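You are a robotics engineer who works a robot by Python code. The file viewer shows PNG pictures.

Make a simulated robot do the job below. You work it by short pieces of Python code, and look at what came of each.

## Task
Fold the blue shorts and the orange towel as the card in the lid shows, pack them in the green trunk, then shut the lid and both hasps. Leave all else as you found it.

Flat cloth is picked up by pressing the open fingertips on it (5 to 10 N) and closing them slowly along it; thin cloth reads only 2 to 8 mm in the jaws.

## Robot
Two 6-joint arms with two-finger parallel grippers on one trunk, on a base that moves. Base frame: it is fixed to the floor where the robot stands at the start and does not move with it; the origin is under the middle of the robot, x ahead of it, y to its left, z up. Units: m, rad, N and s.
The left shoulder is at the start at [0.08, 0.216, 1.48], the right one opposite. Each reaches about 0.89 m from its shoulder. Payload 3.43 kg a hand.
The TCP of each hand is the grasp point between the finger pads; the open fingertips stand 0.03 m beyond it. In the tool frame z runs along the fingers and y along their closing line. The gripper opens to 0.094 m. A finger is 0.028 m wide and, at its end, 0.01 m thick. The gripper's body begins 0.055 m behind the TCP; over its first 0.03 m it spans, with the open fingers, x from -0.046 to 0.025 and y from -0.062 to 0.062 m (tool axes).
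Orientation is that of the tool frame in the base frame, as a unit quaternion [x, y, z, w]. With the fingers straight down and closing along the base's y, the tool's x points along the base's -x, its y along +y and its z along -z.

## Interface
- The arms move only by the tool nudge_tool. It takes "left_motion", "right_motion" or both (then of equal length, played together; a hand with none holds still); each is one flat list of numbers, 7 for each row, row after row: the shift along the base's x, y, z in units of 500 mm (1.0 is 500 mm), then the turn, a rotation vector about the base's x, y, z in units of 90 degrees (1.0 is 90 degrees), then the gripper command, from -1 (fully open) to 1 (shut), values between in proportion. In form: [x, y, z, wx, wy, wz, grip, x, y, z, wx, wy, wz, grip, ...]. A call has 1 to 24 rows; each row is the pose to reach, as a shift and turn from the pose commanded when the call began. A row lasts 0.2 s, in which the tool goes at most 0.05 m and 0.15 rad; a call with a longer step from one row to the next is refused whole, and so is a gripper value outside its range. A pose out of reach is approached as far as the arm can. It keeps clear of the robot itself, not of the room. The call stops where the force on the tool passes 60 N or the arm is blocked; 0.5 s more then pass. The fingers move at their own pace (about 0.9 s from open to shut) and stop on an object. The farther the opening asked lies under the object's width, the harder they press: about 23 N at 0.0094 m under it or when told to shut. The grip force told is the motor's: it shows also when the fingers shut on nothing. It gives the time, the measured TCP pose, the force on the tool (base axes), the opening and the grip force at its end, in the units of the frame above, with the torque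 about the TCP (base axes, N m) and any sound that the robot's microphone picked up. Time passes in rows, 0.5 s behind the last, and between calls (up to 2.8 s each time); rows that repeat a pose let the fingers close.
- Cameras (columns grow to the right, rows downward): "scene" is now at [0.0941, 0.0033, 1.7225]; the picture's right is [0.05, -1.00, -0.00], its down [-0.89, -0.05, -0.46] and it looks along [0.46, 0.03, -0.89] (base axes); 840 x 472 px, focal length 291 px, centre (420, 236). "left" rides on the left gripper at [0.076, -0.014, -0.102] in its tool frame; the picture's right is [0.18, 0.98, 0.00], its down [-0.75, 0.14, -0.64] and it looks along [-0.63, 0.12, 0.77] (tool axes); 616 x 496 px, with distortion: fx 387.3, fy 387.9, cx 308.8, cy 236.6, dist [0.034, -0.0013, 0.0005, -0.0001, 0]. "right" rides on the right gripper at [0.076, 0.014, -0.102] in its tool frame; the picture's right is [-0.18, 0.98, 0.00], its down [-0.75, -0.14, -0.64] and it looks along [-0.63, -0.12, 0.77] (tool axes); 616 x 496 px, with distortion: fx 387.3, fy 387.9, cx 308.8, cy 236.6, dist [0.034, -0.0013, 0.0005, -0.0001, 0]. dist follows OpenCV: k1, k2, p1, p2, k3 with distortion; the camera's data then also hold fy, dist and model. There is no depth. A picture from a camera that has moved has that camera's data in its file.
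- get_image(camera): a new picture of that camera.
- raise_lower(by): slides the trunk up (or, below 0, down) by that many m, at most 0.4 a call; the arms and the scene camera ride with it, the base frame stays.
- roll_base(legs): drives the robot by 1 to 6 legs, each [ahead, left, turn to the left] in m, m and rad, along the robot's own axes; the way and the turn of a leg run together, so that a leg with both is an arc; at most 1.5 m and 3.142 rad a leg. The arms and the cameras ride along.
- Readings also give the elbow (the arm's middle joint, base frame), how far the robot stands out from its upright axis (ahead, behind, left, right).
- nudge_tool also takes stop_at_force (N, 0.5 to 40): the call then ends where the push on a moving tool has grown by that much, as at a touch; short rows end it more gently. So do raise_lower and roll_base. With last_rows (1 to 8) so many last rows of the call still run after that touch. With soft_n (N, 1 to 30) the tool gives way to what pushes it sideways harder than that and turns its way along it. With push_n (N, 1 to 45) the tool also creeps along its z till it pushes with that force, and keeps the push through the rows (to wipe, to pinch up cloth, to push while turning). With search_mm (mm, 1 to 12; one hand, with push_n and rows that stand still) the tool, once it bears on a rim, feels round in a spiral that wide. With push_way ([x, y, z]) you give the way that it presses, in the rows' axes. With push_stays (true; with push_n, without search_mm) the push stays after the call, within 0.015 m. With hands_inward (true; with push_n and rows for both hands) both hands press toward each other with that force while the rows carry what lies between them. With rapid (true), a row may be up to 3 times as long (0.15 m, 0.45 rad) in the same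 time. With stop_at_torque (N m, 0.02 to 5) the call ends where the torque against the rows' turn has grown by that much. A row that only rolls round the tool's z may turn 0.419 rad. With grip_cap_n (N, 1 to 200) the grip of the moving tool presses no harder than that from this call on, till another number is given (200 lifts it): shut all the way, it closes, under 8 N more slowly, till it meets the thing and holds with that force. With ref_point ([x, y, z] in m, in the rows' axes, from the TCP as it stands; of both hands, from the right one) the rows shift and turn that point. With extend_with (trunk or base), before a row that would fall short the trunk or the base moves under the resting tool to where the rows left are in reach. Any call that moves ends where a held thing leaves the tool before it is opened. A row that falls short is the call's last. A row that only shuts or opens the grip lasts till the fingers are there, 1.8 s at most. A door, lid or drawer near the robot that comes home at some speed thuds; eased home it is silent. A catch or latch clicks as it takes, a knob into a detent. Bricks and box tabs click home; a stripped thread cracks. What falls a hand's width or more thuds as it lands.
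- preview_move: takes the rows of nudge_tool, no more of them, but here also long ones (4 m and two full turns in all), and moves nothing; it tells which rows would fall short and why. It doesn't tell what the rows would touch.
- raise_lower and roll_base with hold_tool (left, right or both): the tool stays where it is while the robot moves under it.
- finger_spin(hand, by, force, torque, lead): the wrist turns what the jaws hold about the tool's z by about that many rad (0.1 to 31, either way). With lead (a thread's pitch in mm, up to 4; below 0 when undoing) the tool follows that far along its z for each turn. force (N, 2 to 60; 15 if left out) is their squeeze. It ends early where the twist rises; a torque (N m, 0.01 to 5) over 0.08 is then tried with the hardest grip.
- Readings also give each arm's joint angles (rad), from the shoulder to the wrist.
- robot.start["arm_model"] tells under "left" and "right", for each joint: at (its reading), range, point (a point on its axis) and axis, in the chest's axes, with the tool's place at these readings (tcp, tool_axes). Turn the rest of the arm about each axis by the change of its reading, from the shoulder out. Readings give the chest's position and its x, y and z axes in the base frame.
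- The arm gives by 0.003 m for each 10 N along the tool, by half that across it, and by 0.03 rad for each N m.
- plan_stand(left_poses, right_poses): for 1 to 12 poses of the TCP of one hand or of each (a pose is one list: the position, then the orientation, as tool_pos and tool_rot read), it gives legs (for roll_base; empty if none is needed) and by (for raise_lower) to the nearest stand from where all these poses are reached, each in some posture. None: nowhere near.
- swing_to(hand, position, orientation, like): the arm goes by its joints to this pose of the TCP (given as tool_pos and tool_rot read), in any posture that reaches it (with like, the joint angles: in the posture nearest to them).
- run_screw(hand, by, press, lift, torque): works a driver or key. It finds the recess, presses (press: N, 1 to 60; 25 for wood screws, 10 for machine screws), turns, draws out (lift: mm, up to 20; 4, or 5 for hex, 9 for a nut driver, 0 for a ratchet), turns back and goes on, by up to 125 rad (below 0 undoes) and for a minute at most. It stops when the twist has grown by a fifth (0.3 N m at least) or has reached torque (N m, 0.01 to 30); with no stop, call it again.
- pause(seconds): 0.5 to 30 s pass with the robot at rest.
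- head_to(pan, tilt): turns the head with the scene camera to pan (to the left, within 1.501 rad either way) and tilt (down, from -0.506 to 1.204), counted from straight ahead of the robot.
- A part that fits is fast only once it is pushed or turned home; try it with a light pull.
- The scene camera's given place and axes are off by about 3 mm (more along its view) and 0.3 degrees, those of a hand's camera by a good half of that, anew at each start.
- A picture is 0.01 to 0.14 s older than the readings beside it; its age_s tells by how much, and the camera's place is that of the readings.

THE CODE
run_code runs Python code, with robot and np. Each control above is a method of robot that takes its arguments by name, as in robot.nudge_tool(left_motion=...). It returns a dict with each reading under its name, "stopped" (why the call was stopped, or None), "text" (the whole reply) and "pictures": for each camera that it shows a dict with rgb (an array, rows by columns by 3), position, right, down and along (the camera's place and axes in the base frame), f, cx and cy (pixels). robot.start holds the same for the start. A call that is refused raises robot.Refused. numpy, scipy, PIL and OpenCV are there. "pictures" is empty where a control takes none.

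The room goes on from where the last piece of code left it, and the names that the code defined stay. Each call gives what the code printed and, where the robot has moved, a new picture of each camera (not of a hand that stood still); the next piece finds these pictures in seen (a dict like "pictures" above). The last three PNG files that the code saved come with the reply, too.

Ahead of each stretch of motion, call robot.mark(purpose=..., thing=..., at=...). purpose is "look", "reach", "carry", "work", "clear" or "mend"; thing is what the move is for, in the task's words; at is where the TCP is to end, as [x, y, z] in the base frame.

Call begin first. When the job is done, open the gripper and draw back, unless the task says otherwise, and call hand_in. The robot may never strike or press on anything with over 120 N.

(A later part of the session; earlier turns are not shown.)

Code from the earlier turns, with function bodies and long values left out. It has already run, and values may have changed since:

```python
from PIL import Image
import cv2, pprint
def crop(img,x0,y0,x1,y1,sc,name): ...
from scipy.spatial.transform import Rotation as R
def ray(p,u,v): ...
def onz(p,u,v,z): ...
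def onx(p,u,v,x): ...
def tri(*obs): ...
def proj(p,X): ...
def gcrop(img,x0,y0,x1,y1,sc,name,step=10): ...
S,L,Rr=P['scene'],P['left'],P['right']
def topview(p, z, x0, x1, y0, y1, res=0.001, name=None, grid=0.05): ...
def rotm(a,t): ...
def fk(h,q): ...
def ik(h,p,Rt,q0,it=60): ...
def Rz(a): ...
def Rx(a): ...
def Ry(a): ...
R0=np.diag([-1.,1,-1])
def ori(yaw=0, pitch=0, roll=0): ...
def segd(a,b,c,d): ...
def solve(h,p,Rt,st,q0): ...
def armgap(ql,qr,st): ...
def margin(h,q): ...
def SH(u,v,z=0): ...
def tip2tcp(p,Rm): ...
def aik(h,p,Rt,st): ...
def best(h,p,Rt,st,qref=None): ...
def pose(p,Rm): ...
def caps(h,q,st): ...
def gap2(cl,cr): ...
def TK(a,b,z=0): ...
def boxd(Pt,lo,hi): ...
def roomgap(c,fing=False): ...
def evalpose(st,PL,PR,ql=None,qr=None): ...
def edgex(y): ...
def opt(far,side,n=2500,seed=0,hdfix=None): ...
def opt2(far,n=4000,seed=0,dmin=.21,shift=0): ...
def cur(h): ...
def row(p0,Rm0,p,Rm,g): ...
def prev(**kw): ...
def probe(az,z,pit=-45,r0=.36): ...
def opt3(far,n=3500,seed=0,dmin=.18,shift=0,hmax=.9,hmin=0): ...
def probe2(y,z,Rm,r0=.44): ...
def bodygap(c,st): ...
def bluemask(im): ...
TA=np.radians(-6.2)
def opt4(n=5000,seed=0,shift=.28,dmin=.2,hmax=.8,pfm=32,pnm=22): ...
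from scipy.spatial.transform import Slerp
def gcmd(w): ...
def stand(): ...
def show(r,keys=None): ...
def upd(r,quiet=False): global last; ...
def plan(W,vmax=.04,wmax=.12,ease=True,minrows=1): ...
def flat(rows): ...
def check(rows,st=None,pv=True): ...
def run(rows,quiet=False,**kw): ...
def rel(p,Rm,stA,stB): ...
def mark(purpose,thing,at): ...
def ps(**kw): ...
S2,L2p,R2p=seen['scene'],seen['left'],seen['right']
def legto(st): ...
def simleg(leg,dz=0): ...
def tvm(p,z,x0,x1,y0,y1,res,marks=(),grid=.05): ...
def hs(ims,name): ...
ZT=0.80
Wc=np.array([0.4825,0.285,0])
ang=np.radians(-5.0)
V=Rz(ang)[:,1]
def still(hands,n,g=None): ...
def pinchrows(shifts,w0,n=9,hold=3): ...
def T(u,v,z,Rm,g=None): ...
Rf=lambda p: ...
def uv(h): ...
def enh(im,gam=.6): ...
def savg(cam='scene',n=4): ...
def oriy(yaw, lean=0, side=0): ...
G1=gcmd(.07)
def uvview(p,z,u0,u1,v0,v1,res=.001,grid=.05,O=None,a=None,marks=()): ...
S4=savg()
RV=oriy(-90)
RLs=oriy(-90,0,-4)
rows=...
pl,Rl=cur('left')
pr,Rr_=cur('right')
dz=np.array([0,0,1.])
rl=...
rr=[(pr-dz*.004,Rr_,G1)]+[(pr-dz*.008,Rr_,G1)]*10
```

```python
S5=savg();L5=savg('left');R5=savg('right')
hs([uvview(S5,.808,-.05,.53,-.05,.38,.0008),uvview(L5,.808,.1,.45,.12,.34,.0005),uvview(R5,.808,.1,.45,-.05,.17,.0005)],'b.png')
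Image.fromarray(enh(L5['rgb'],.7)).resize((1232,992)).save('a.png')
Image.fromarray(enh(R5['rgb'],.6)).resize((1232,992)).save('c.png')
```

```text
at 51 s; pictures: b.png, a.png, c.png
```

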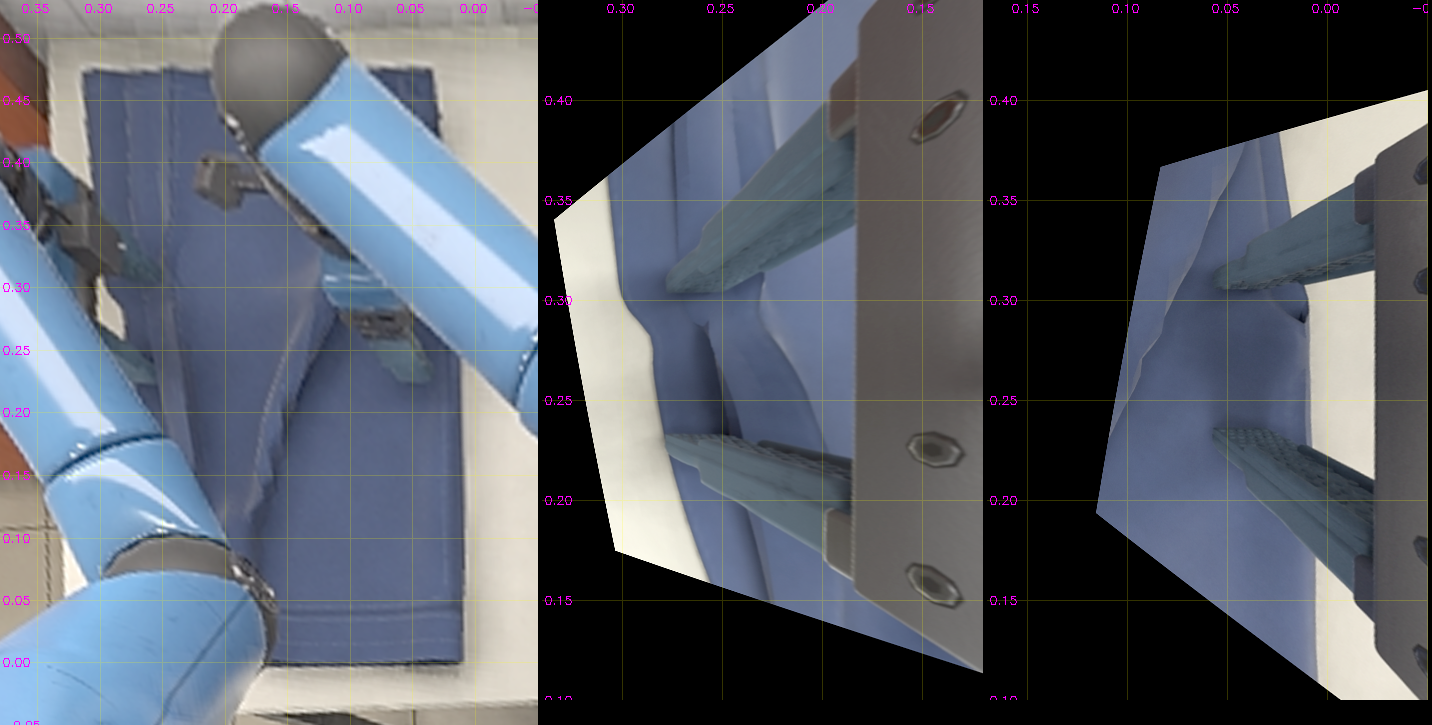

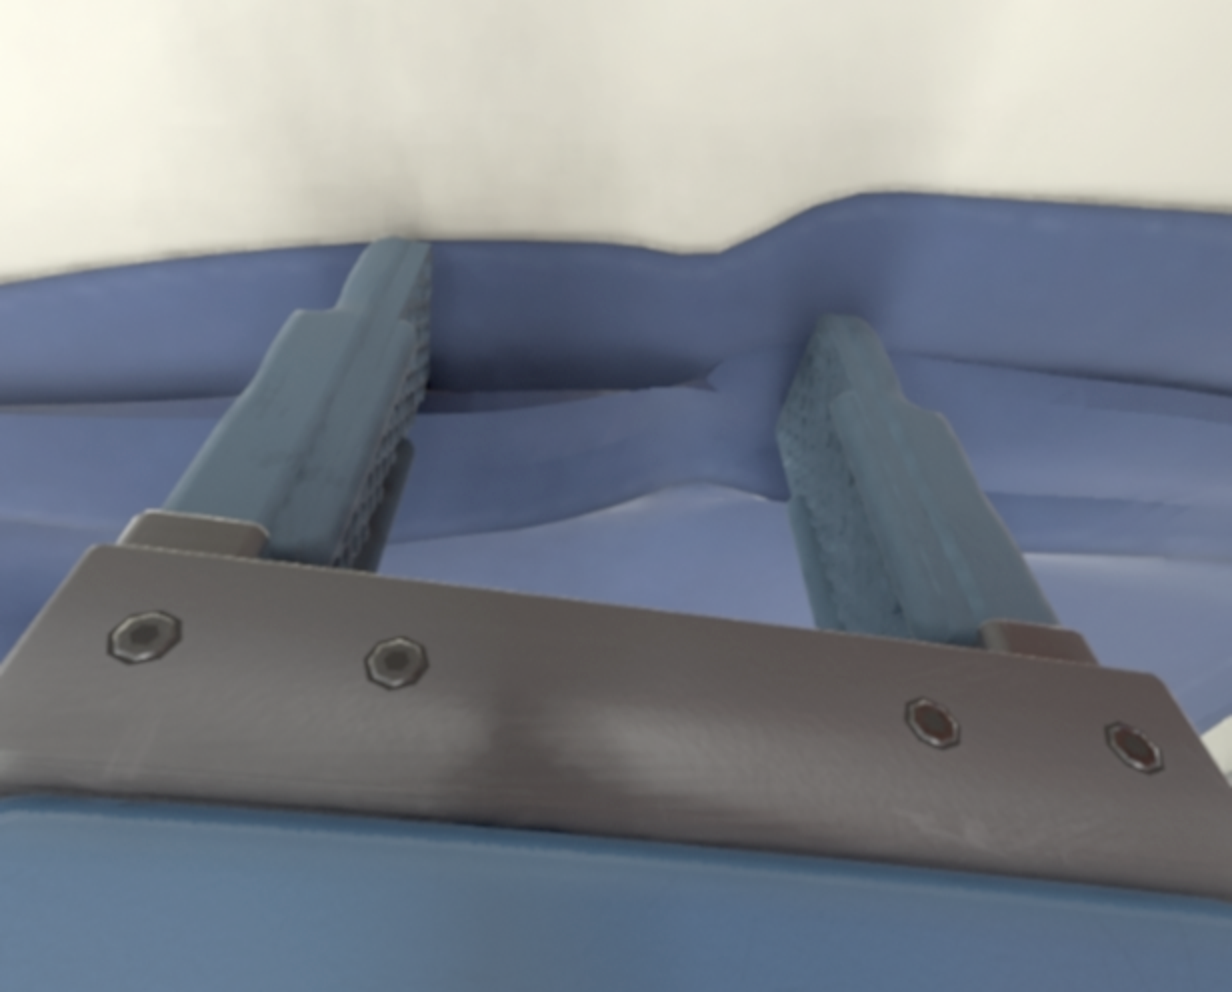

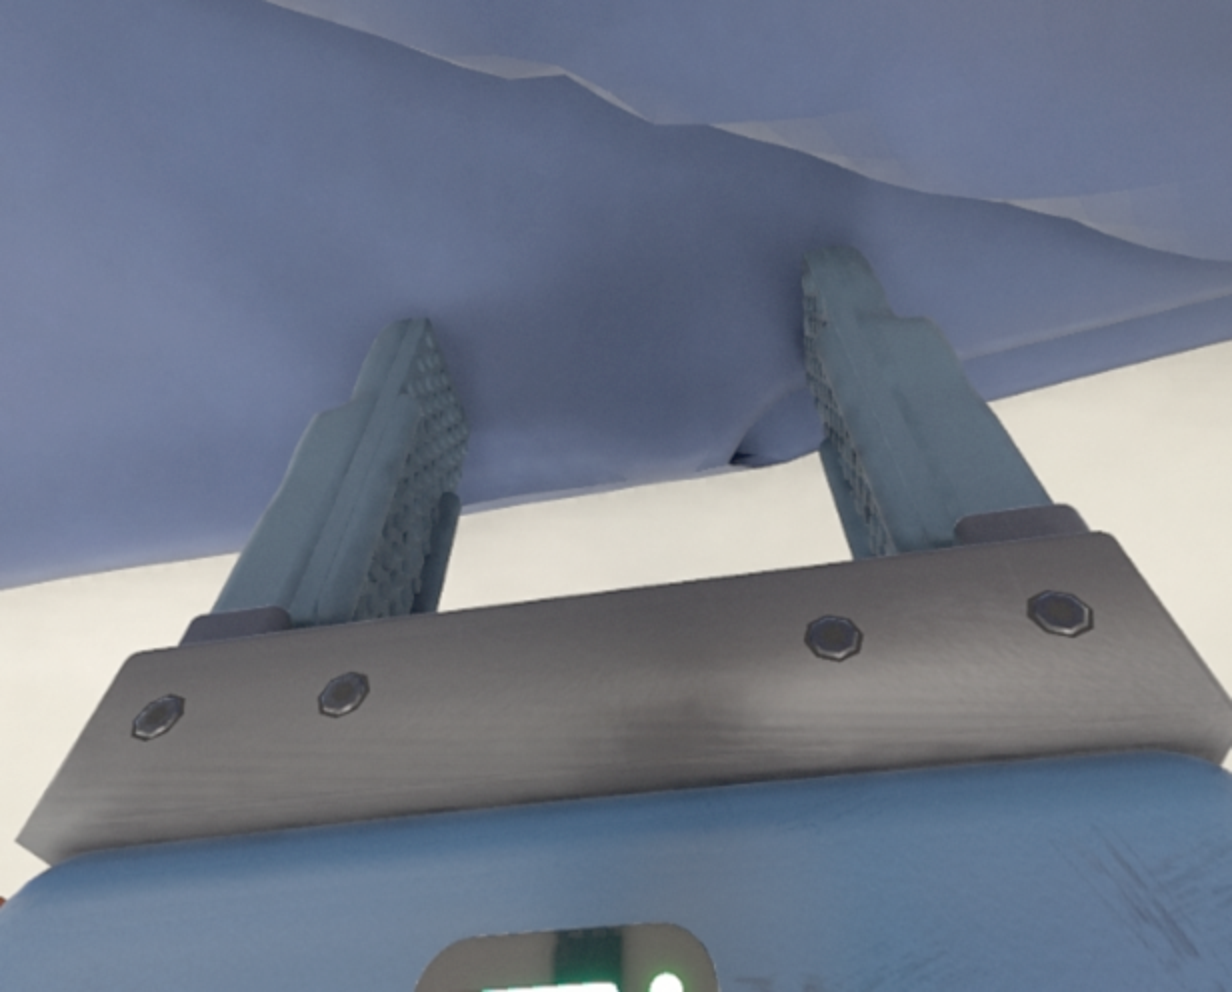

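```python
RLs=oriy(-90,0,-10)
rows=plan({'left':[T(.27,.262,.028,oriy(-90,0,-5)),T(.27,.225,.038,oriy(-90,0,-8)),T(.27,.194,.028,RLs),T(.27,.192,.009,RLs)]},vmax=.025);check(rows)
mark('mend','blue shorts',T(.27,.23,.006,RLs)[0])
r=run(rows,True)
pl,Rl=cur('left');pr,Rr_=cur('right')
rl=[(pl-dz*.001,Rl,G1)]*5+[(pl-dz*.001+V*.036*f,Rl,G1) for f in np.linspace(0,1,9)[1:]]
r=run({'left':rl,'right':[(pr,Rr_,G1)]*13},push_n=8,push_way=[0,0,-1]);print(uv('left'),uv('right'))
S5=savg();L5=savg('left');R5=savg('right')
hs([uvview(S5,.808,-.05,.53,-.05,.38,.0008),uvview(L5,.808,.1,.45,.12,.34,.0005),uvview(R5,.808,.1,.45,-.05,.17,.0005)],'b.png')
```

```text
rows 6 room L (0.081, 'table', 'body', '5') R (0.078, 'table', 'body', '0') arms (0.026, 'body', 'cam', '4') margin {'left': -1.0, 'right': 9.0} jump 0.1
preview: every row is in reach
t=56.4 stopped=None st=[ 0.234  0.133 -0.07   1.309]
 l p=[0.7728 0.4927 0.836 ] z=[-0.01 -0.17 -0.98] F=[-1.4, -3.6, 6.2] w=0.0698 gf=0.2
 r p=[0.7554 0.3063 0.835 ] z=[ 0.  0. -1.] F=[1.2, -1.3, 8.8] w=0.0698 gf=0.1
left joints allow a turn about the tool's z of: [0.873, -4.887] |right joints allow a turn about the tool's z of: [0.524, -5.236] |stops so far: 1
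[0.2711 0.227  0.0065] [0.27   0.0451 0.005 ]
at 57 s; pictures: scene, left, b.png
```

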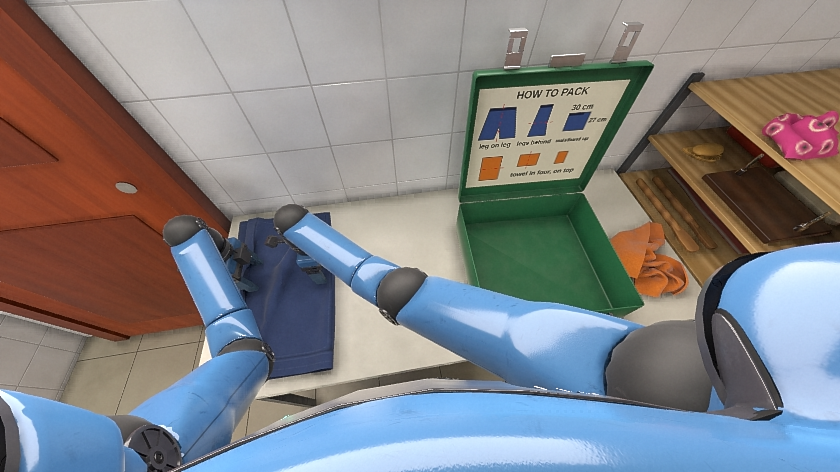

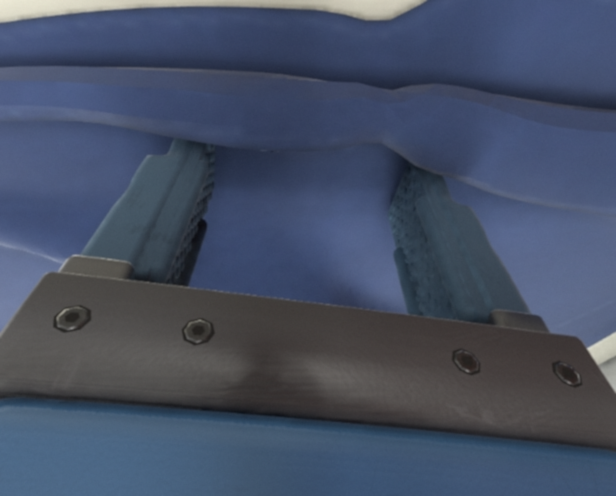

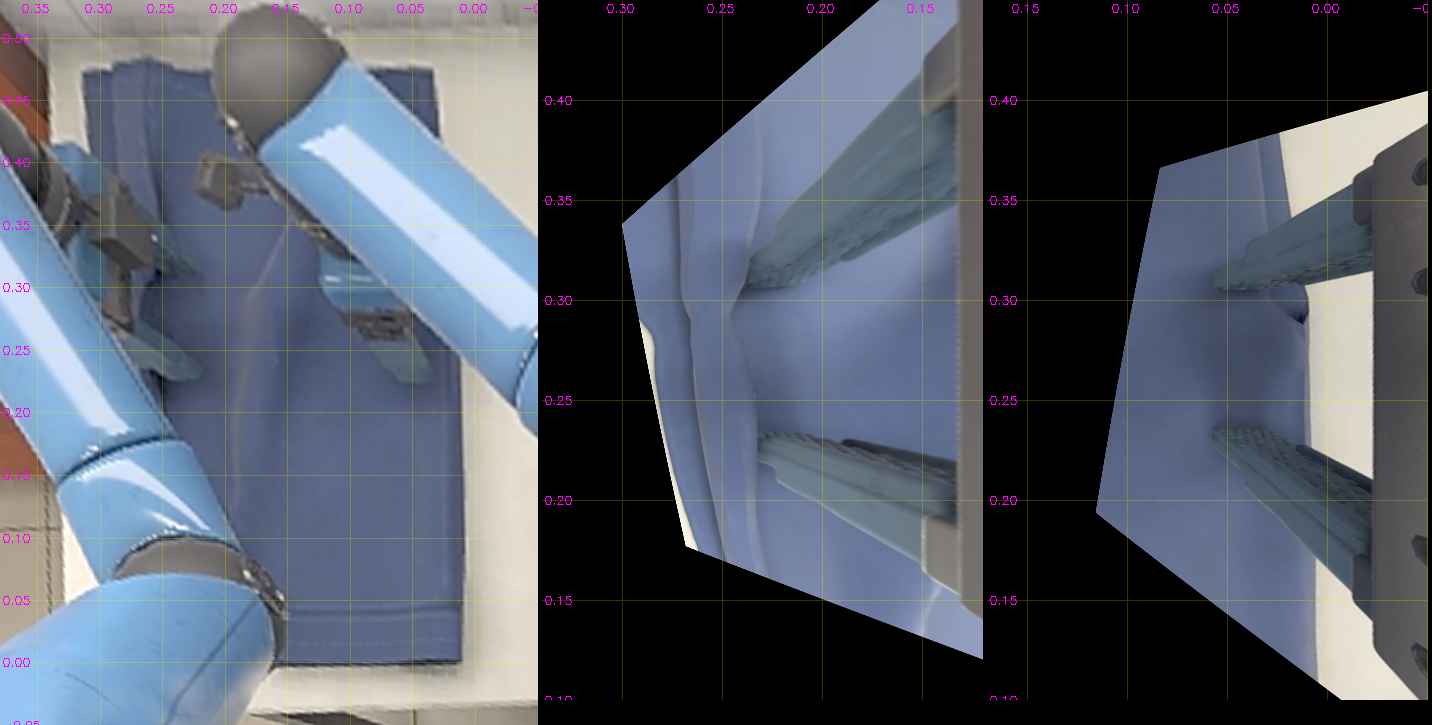

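```python
rows=plan({'left':[T(.27,.229,.0115,oriy(-90,0,-9)),T(.27,.272,.0115,oriy(-90,0,0))]},vmax=.008);check(rows,pv=False)
mark('mend','blue shorts',rows['left'][-1][0])
r=run(rows);print(uv('left'),uv('right'))
S5=savg();L5=savg('left')
hs([uvview(S5,.808,-.05,.53,-.05,.38,.0008),uvview(L5,.808,.1,.5,.15,.36,.0005)],'b.png')
```

```text
rows 7 room L (0.083, 'table', 'body', '0') R (0.077, 'table', 'body', '0') arms (0.062, 'body', 'cam', '0') margin {'left': 0.07, 'right': 9.0} jump 0.05
t=58.3 stopped=None st=[ 0.234  0.134 -0.07   1.309]
 l p=[0.7742 0.5338 0.8386] z=[-0.01  0.   -1.  ] F=[0.0, 1.3, -0.1] w=0.0698 gf=0.1
 r p=[0.7556 0.3065 0.835 ] z=[ 0.  0. -1.] F=[0.5, -2.3, 9.2] w=0.0702 gf=0.1
left joints allow a turn about the tool's z of: [0.873, -5.061] |stops so far: 1
[0.2687 0.2734 0.0086] [0.2702 0.0453 0.005 ]
at 58 s; pictures: scene, left, b.png
```

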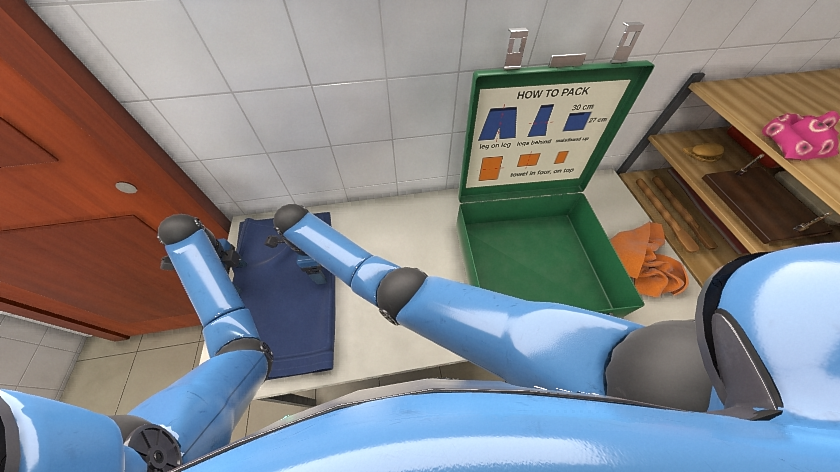

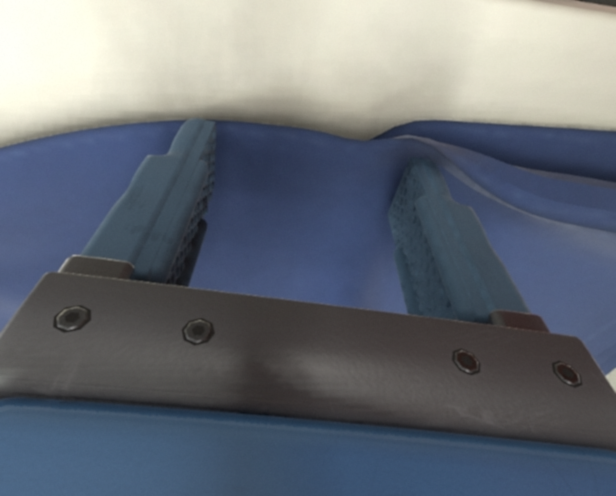

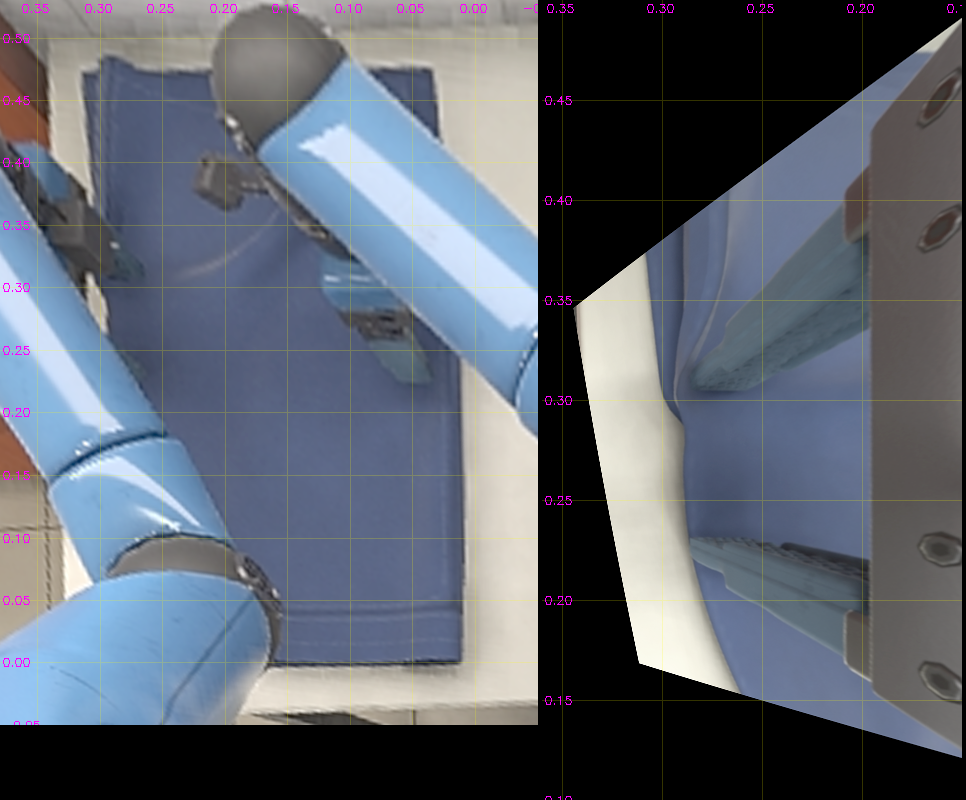

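```python
rows=plan({'left':[T(.285,.282,.009,RV),T(.37,.295,.009,RV),T(.365,.294,.028,RV),T(.28,.262,.03,RV),T(.27,.257,.009,RV)]},vmax=.02);check(rows)
mark('mend','blue shorts',rows['left'][-1][0])
r=run(rows);print(uv('left'),uv('right'))
S5=savg();L5=savg('left')
hs([uvview(S5,.808,-.05,.53,-.05,.38,.0008),uvview(L5,.808,.1,.5,.15,.36,.0005)],'b.png')
```

```text
rows 14 room L (0.07, 'wall', 'body', '5') R (0.077, 'table', 'body', '0') arms (0.071, 'wrist', 'cam', '13') margin {'left': 0.09, 'right': 9.0} jump 0.12
preview: every row is in reach
t=61.6 stopped=None st=[ 0.234  0.134 -0.07   1.309]
 l p=[0.7736 0.5168 0.8387] z=[ 0.  0. -1.] F=[-0.2, 2.2, 1.1] w=0.0698 gf=0.1
 r p=[0.7556 0.3065 0.835 ] z=[ 0.  0. -1.] F=[0.5, -2.2, 9.3] w=0.0702 gf=0.0
left joints allow a turn about the tool's z of: [0.873, -4.887] |stops so far: 1
[0.2698 0.2563 0.0087] [0.2702 0.0453 0.005 ]
at 62 s; pictures: scene, left, b.png
```

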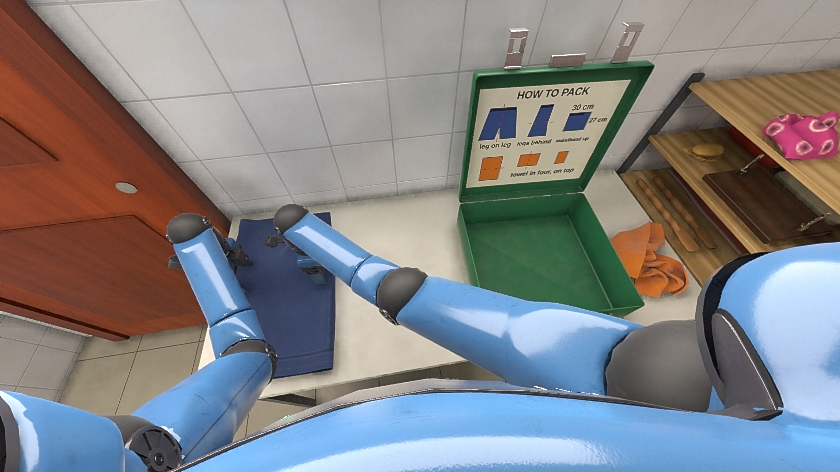

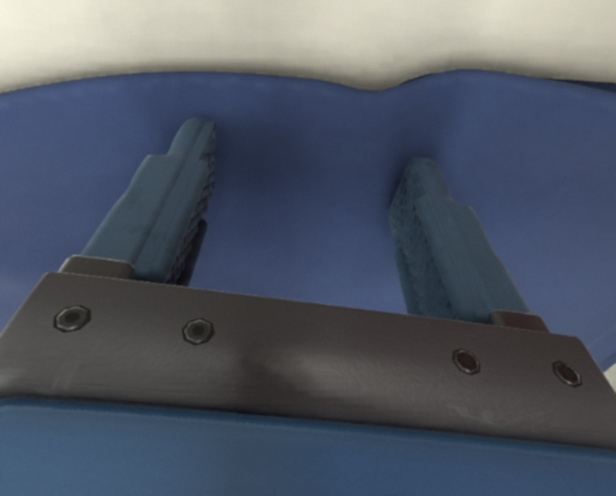

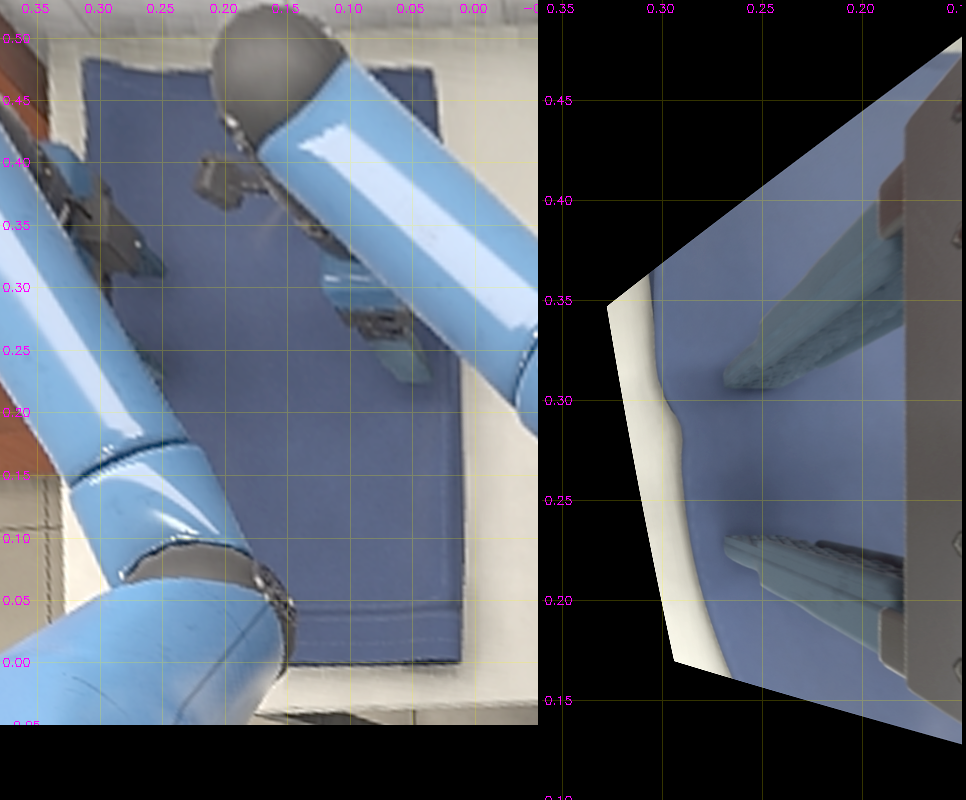

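```python
pl,Rl=cur('left');pr,Rr_=cur('right')
n=12
gs=[G1]*5+[gcmd(.07*(1-i/n)) for i in range(1,n+1)]+[1.]*4
mark('work','blue shorts',pl-dz*.004)
r=run({'left':[(pl-dz*.005,Rl,g) for g in gs],'right':[(pr,Rr_,g) for g in gs]},push_n=9,push_way=[0,0,-1]);print(uv('left'),uv('right'))
```

```text
t=67.1 stopped=None st=[ 0.233  0.134 -0.07   1.309]
 l p=[0.775  0.5171 0.835 ] z=[-0.  0. -1.] F=[-0.4, 1.1, 9.5] w=0.0129 gf=22.9
 r p=[0.7551 0.3067 0.8364] z=[ 0.01  0.01 -1.  ] F=[-0.2, 0.4, 10.3] w=0.0094 gf=23.3
left joints allow a turn about the tool's z of: [0.873, -4.887] |right joints allow a turn about the tool's z of: [0.524, -5.236] |stops so far: 1
[0.2711 0.2567 0.005 ] [0.2698 0.0456 0.0064]
at 67 s; pictures: scene, right, left
```

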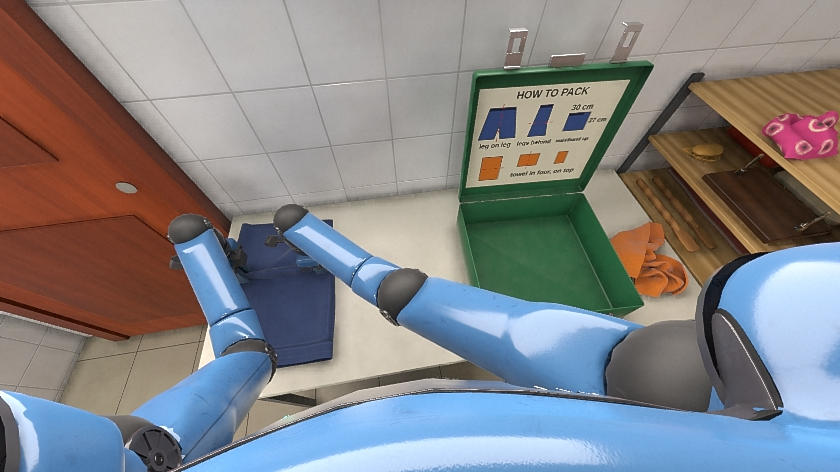

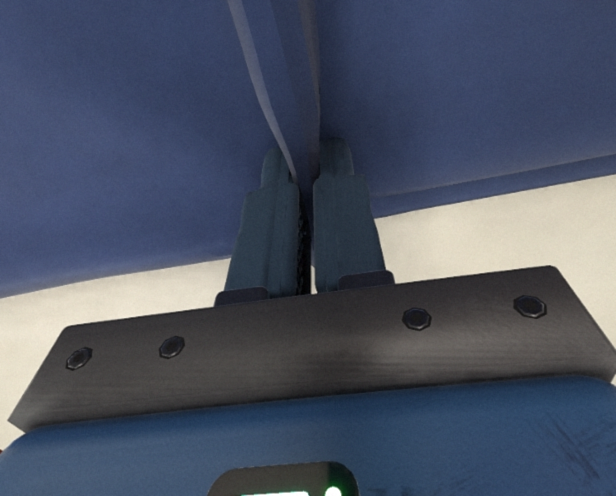

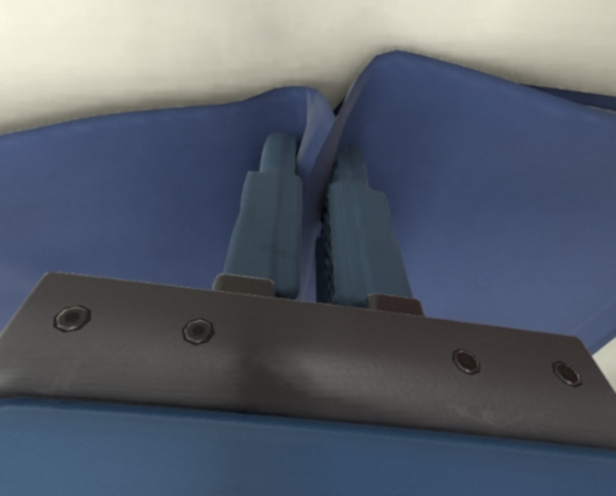

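```python
mark('carry','blue shorts',cur('left')[0]+dz*.19)
r=upd(robot.raise_lower(by=0.09))
S5=savg();crop(enh(S5['rgb']),180,170,380,400,5,'a.png')
```

```text
t=68.8 stopped=None st=[ 0.236  0.135 -0.07   1.398]
 l p=[0.7751 0.5176 0.9198] z=[-0. -0. -1.] F=[-0.4, 2.2, -0.4] w=0.0113 gf=21.2
 r p=[0.7559 0.3064 0.9213] z=[ 0.  0. -1.] F=[-0.7, -0.7, -0.8] w=0.0090 gf=22.3
stops so far: 1
at 69 s; pictures: scene, right, left, a.png
```

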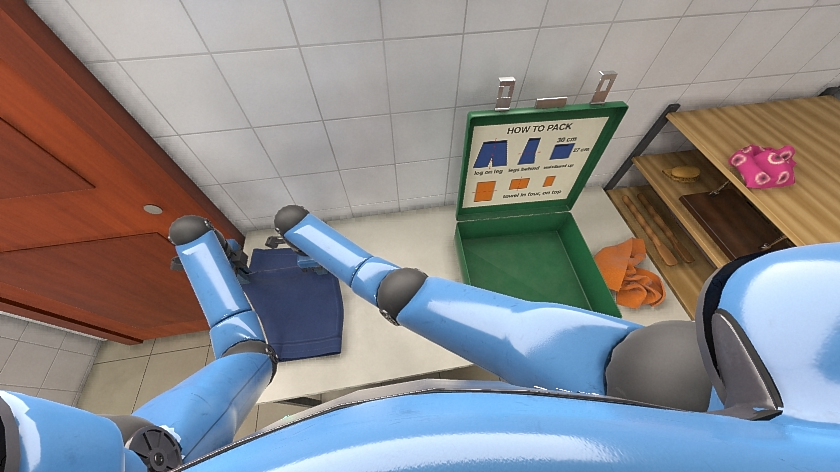

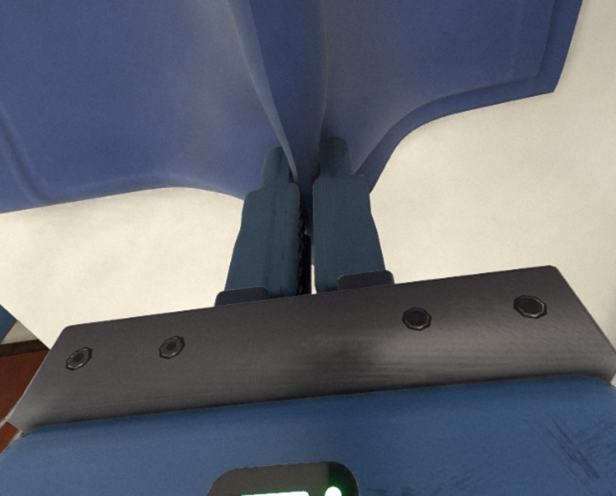

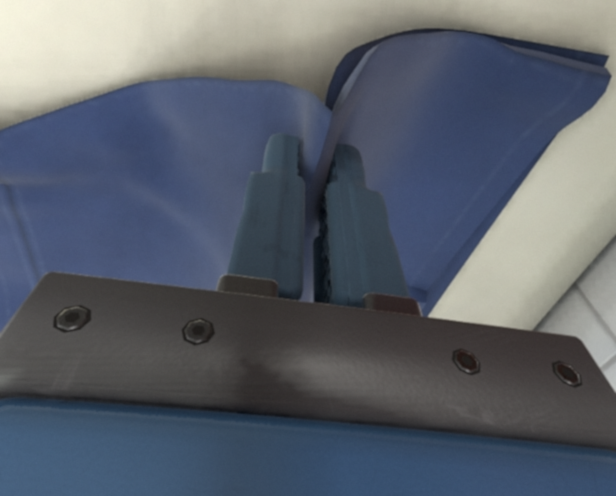

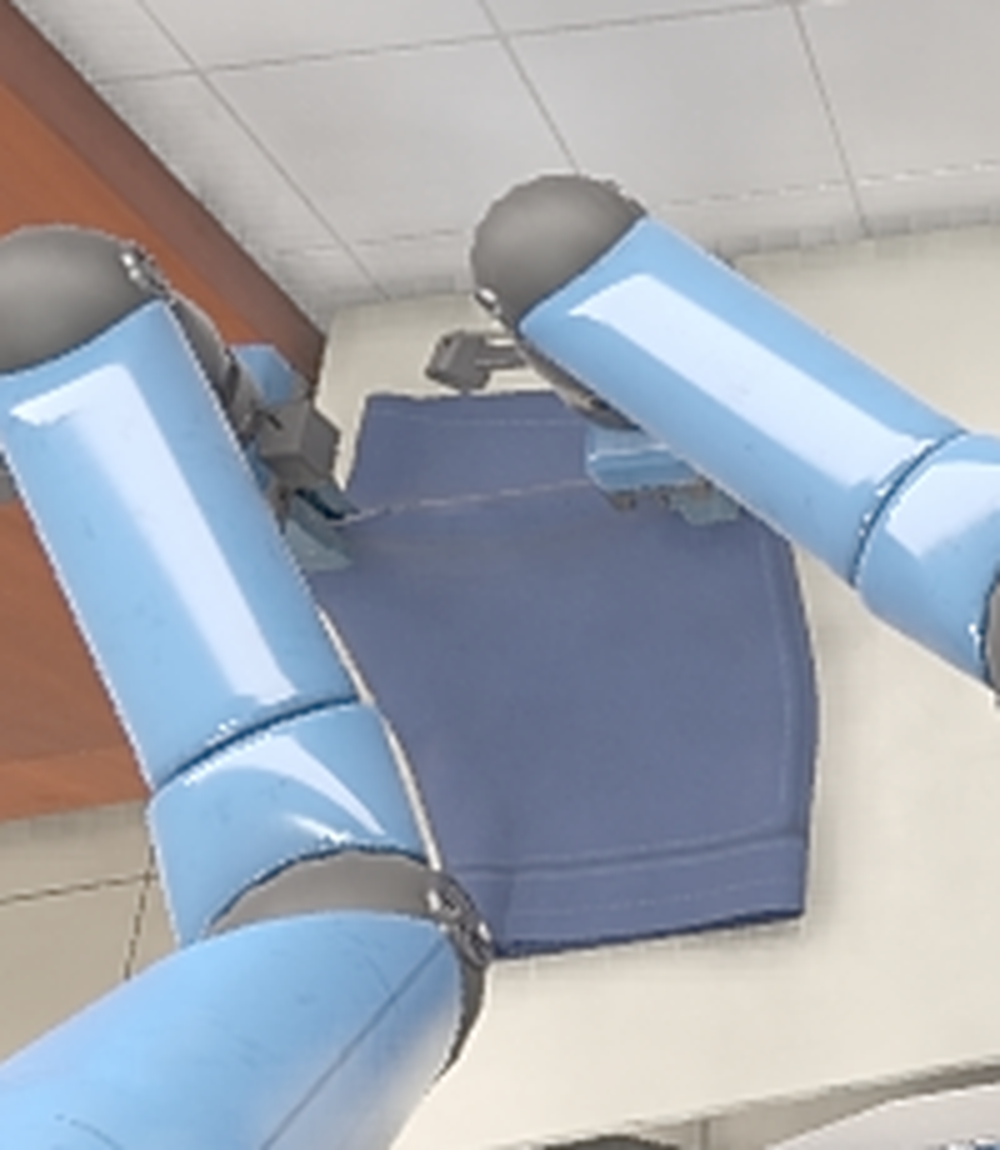

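```python
gcrop(S4['rgb'],445,180,660,345,6,'a.png')
print('BL',tri((S4,459.5,204.5),(S,461,164.5),(R2p,169,134)))
print('FL',tri((S4,487,324),(S,449.7,247.5)))
print('FR',tri((S4,644.5,305),(Rr,222,237)))
print('BR',tri((S4,582.5,193.5),(S,565,177)))
def TT(a,b,z,lean=0,side=0,yaw=-90,g=None):
    Rm=Rz(TA)@Ry(-np.radians(lean))@Rx(np.radians(side))@Rz(np.radians(yaw))@R0
    return (tip2tcp(TK(a,b,z),Rm),Rm,g)
def stT(a,b,cz):p=TK(a,b);return (p[0],p[1],TA,cz)
bl,br=.088,.299
for nm,st,a,z,ln in(('start',stT(-.43,.194,1.5),-.06,.27,35),('start',stT(-.43,.194,1.5),-.06,.27,25),('mid',stT(-.43,.194,1.5),.09,.13,15),('mid2',stT(-.29,.194,1.5),.2,.09,10),('end',stT(-.29,.194,1.5),.265,.025,5),('push',stT(-.29,.194,1.5),.30,.025,22)):
    e,i=evalpose(st,TT(a,bl,z,ln)[:2],TT(a,br,z,ln)[:2]);print(nm,round(e,3),i and (i['g'],i['a'],i['b'],i['bd'],i['m']))
```

```text
BL (array([ 0.815 , -0.1055,  0.9164]), [0.0011035044057418095, 0.002546620372027991, 0.0036434658650683466])
FL (array([ 0.4785, -0.0662,  0.918 ]), [0.0005297453117324261, 0.000529745311732318])
FR (array([ 0.4419, -0.4355,  0.9127]), [0.0010962766519029843, 0.0010962766519028758])
BR (array([ 0.7802, -0.4716,  0.9092]), [0.0004963358841455774, 0.0004963358841454333])
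start 0.02 ((np.float64(0.06968772357826225), np.str_('wrist'), np.str_('cam')), (0.23762150413940794, 'tkF', np.str_('body')), (0.15885866900678786, 'shelf', np.str_('upper')), 0.019999370639757375, (np.float64(0.11972475506912739), np.float64(0.1209193839641527)))
start 0.031 ((np.float64(0.06967297550889387), np.str_('wrist'), np.str_('cam')), (0.24256180044776618, 'tkF', np.str_('body')), (0.18738636413204185, 'shelf', np.str_('upper')), 0.031084661179991563, (np.float64(0.13576225509376405), np.float64(0.13694245025927243)))
mid 0.063 ((np.float64(0.06968545603783441), np.str_('wrist'), np.str_('cam')), (0.08012083409567251, 'tkF', np.str_('body')), (0.08004654597849133, 'tkF', np.str_('body')), 0.06318732829882112, (np.float64(0.5302003037108294), np.float64(0.5302093234331815)))
mid2 0.06 ((np.float64(0.06968883730615763), np.str_('wrist'), np.str_('cam')), (0.07384407394458056, 'lid', np.str_('body')), (0.06256014759639288, 'tkR', np.str_('body')), 0.0597610284292462, (np.float64(0.5513794283274331), np.float64(0.5514231879955591)))
end 0.019 ((np.float64(0.06969160633212376), np.str_('wrist'), np.str_('cam')), (-0.0007020583032927574, 'lid', np.str_('body')), (-0.0005394568331668903, 'lid', np.str_('body')), 0.11195894338656766, (np.float64(0.4123278929848251), np.float64(0.41061374446014987)))
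push 0.017 ((np.float64(0.06970638358109352), np.str_('wrist'), np.str_('cam')), (-0.0027632506142575564, 'lid', np.str_('body')), (-0.002615767613171255, 'lid', np.str_('body')), 0.10010779733401952, (np.float64(0.5220068458449756), np.float64(0.5202629497251765)))
at 69 s; pictures: a.png
```

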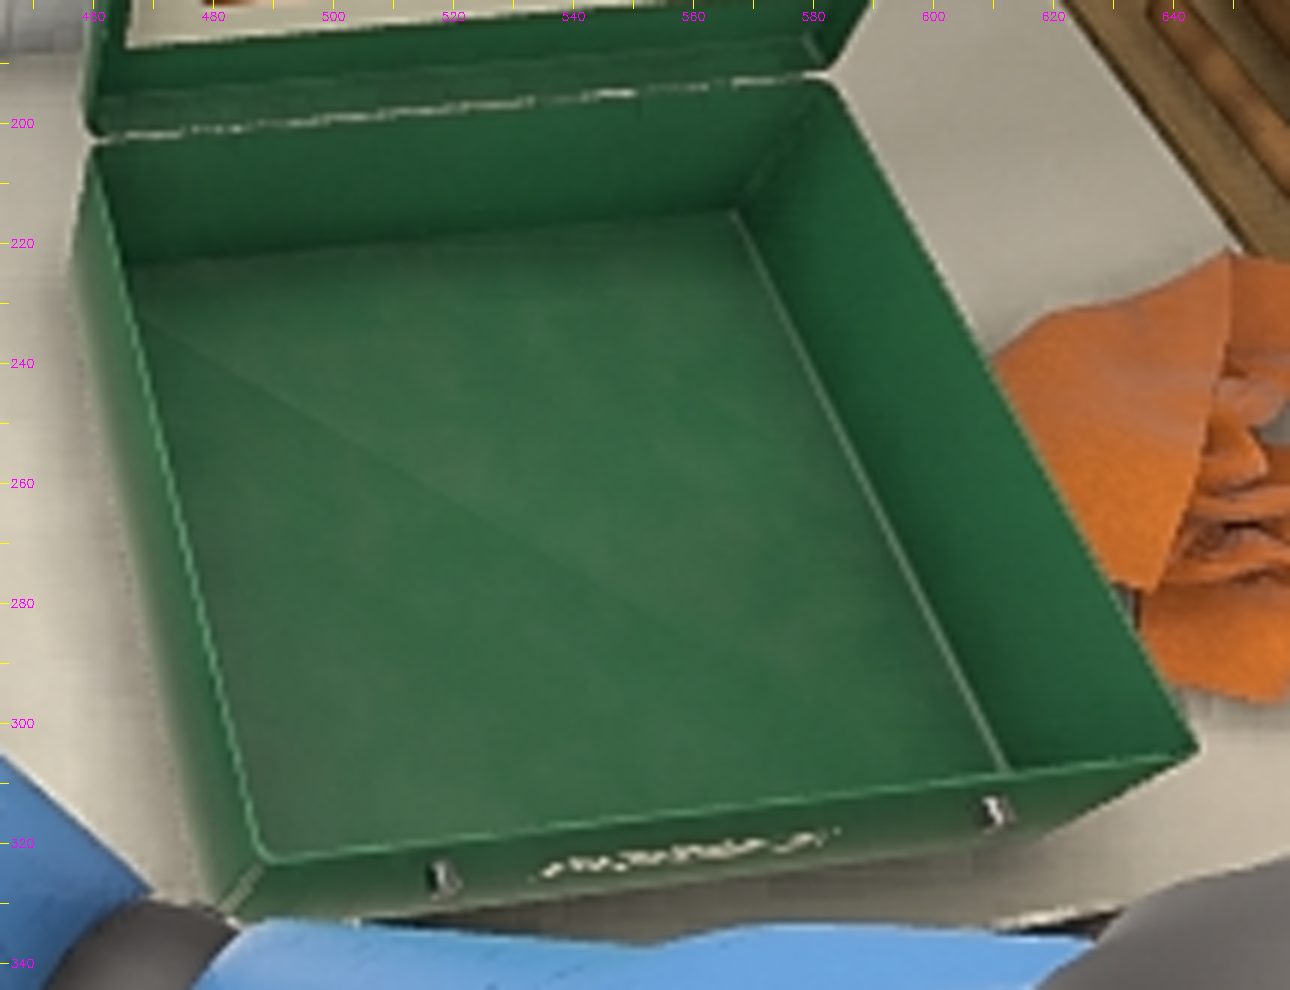

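```python
TO=np.array([0.4805,-0.068,ZT]);TA=np.radians(-6.1);TD,TW,TH=.338,.369,.113
mark('carry','blue shorts',TT(.265,bl,.025,5)[0])
r=upd(robot.raise_lower(by=0.10),True)
s=stand();stD=stT(-.43,.174,s[3])
a=rel(*TT(-.055,bl,.275,25)[:2],stD,s);b=rel(*TT(-.055,br,.275,25)[:2],stD,s);print(a[0],b[0],np.linalg.norm(a[0]-b[0]))
pl,Rl=cur('left');pr,Rr_=cur('right')
m=lambda p,q:(p+q)/2
mid=lambda p,q,f:np.r_[(p+(q-p)*f)[:2],p[2]+(q[2]-p[2])*.8]
Rm=Slerp([0,1],R.from_matrix([Rl,a[1]]))(.4).as_matrix()
rows=plan({'left':[(mid(pl,a[0],.15),Rm,None),(a[0],a[1],None)],'right':[(mid(pr,b[0],.15),Rm,None),(b[0],b[1],None)]},vmax=.03);check(rows)
print([round(float(np.linalg.norm(x[0]-y[0])),3) for x,y in zip(rows['left'],rows['right'])])
r=run(rows)
```

```text
[0.6031 0.1952 1.1022] [ 0.5883 -0.0153  1.1022] 0.21100000000000005
rows 15 room L (0.175, 'wall', 'body', '0') R (0.183, 'wall', 'body', '0') arms (0.07, 'wrist', 'cam', '14') margin {'left': 0.05, 'right': 0.09} jump 0.22
preview: every row is in reach
[0.213, 0.213, 0.212, 0.212, 0.212, 0.212, 0.212, 0.212, 0.212, 0.212, 0.211, 0.211, 0.211, 0.211, 0.211]
t=75.4 stopped=None st=[ 0.235  0.134 -0.07   1.5  ]
 l p=[0.6029 0.1949 1.1038] z=[ 0.42 -0.03 -0.91] F=[-2.4, 1.4, -0.8] w=0.0109 gf=20.5
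 r p=[ 0.5885 -0.0155  1.1024] z=[ 0.42 -0.03 -0.91] F=[-2.1, -1.0, -1.8] w=0.0086 gf=21.7
left joints allow a turn about the tool's z of: [1.92, -4.014] |right joints allow a turn about the tool's z of: [1.047, -4.887] |stops so far: 1
at 76 s; pictures: scene, right, left
```

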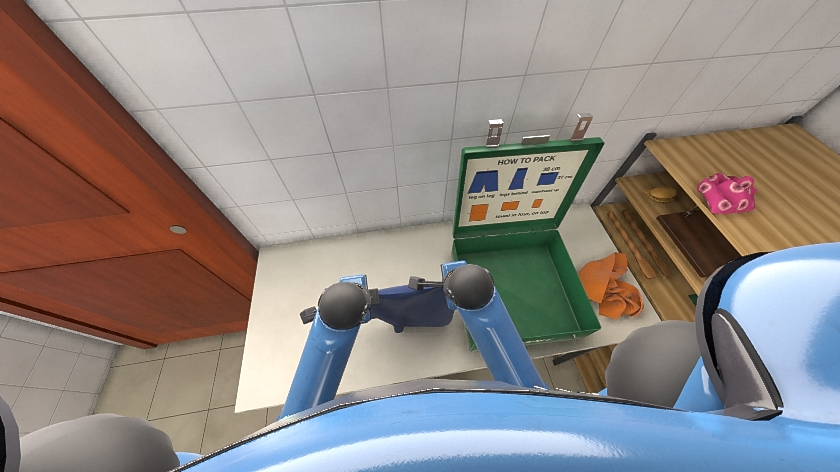

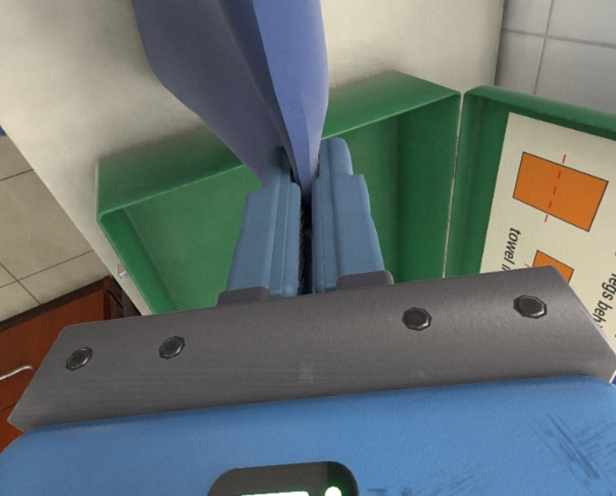

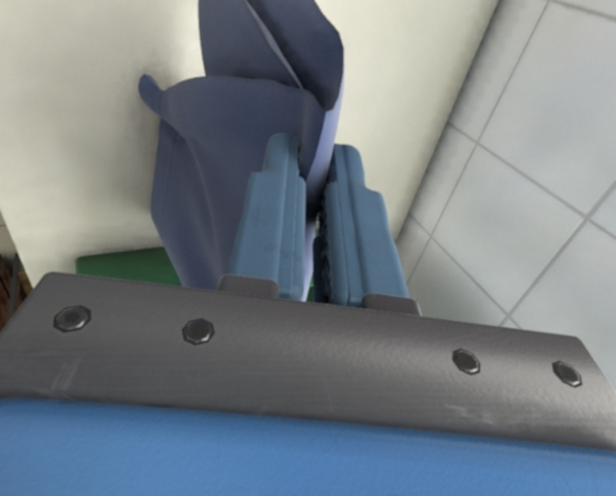

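```python
Rq=seen['right']
for px in((0,320),(50,300),(104,279)):print(onz(Rq,*px,0))
crop(enh(Rq['rgb']),0,150,200,440,4,'a.png')
crop(enh(seen['scene']['rgb']),300,250,520,370,5,'b.png')
print(stD)
```

```text
[-0.1966 -0.6983  0.    ]
[-0.0503 -0.711   0.    ]
[ 0.1183 -0.7281  0.    ]
(np.float64(0.034444735610217436), np.float64(-0.19532125160459732), np.float64(-0.1064650843716541), 1.4995)
at 76 s; pictures: a.png, b.png
```

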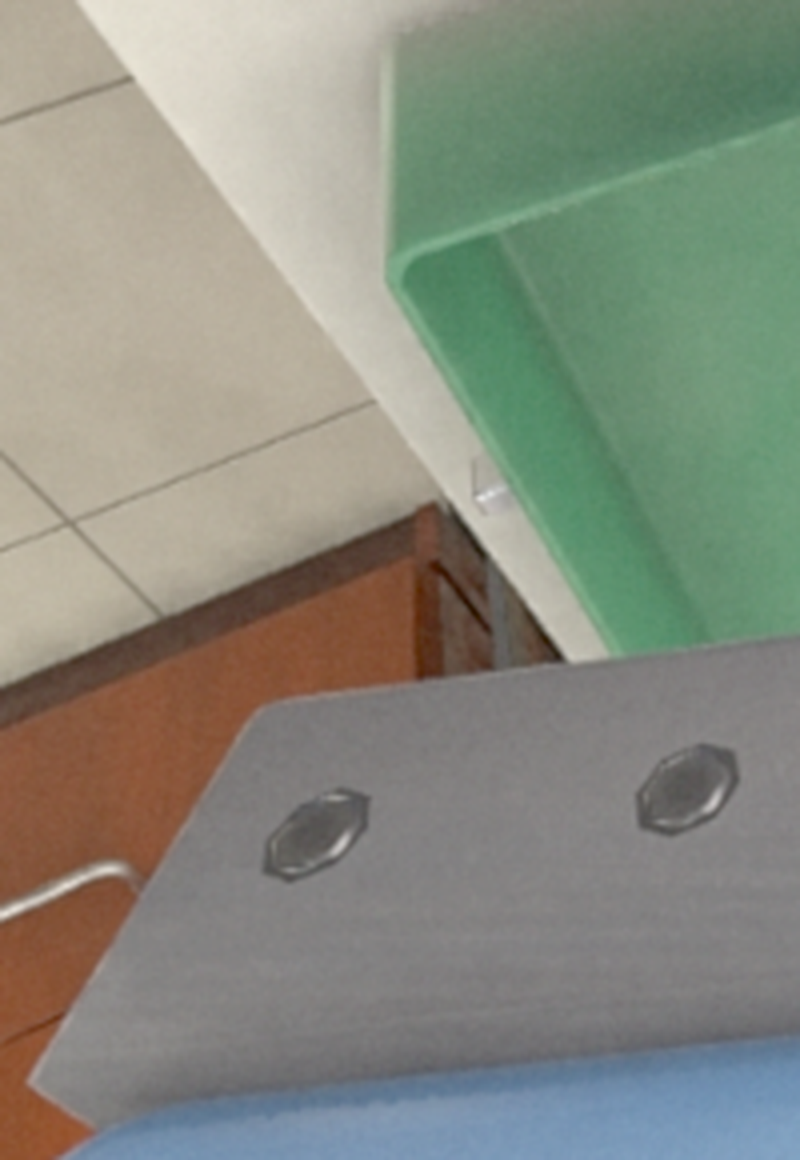

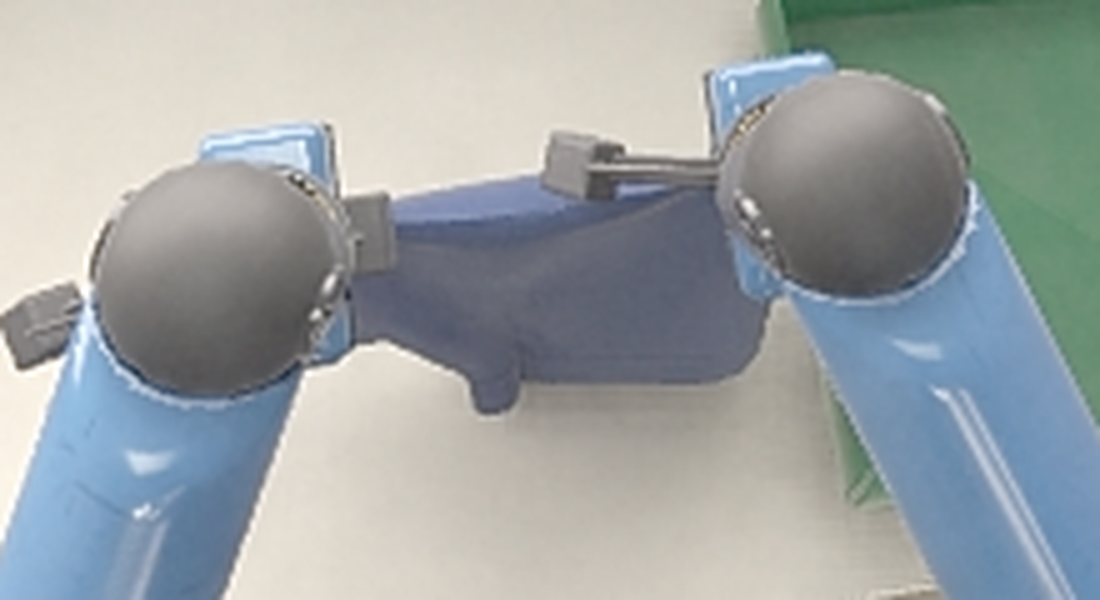

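```python
s=stand()
mid_=(stD[0]+.034,s[1]+.02,stD[2])
l1=legto(mid_);d=Rz(-stD[2])@np.array([stD[0]-mid_[0],stD[1]-mid_[1],0]);l2=[float(d[0]),float(d[1]),0.]
print(l1,l2)
r=upd(robot.roll_base(legs=[l1,l2]))
def ab(h):
    p,Rm=cur(h);d=Rz(-TA)@(p+.03*Rm[:,2]-TO);return np.array([d[0],-d[1],d[2]])
print(ab('left'),ab('right'))
```

```text
[-0.1678788014812585, 0.00520649580932893, -0.036204985824452085] [0.003344687520645105, -0.35125465497122516, 0.0]
t=85.0 stopped=stopped in leg 2: the robot was blocked (the scanner: something stands in the base's way); the commanded pose is now the measured one st=[ 0.037 -0.156 -0.112  1.5  ]
 l p=[ 0.4069 -0.112   1.1036] z=[ 0.42 -0.05 -0.91] F=[-0.3, 3.1, -1.5] w=0.0109 gf=20.1
 r p=[ 0.384  -0.3207  1.1026] z=[ 0.42 -0.05 -0.91] F=[-0.6, -1.2, -1.2] w=0.0086 gf=22.2
stops so far: 2 |stopped in leg 2: the robot was blocked (the scanner: something stands in the base's way); the commanded pose is now the measured one
[-0.0558  0.0516  0.2764] [-0.0565  0.2616  0.2754]
at 85 s; pictures: scene, right, left
```

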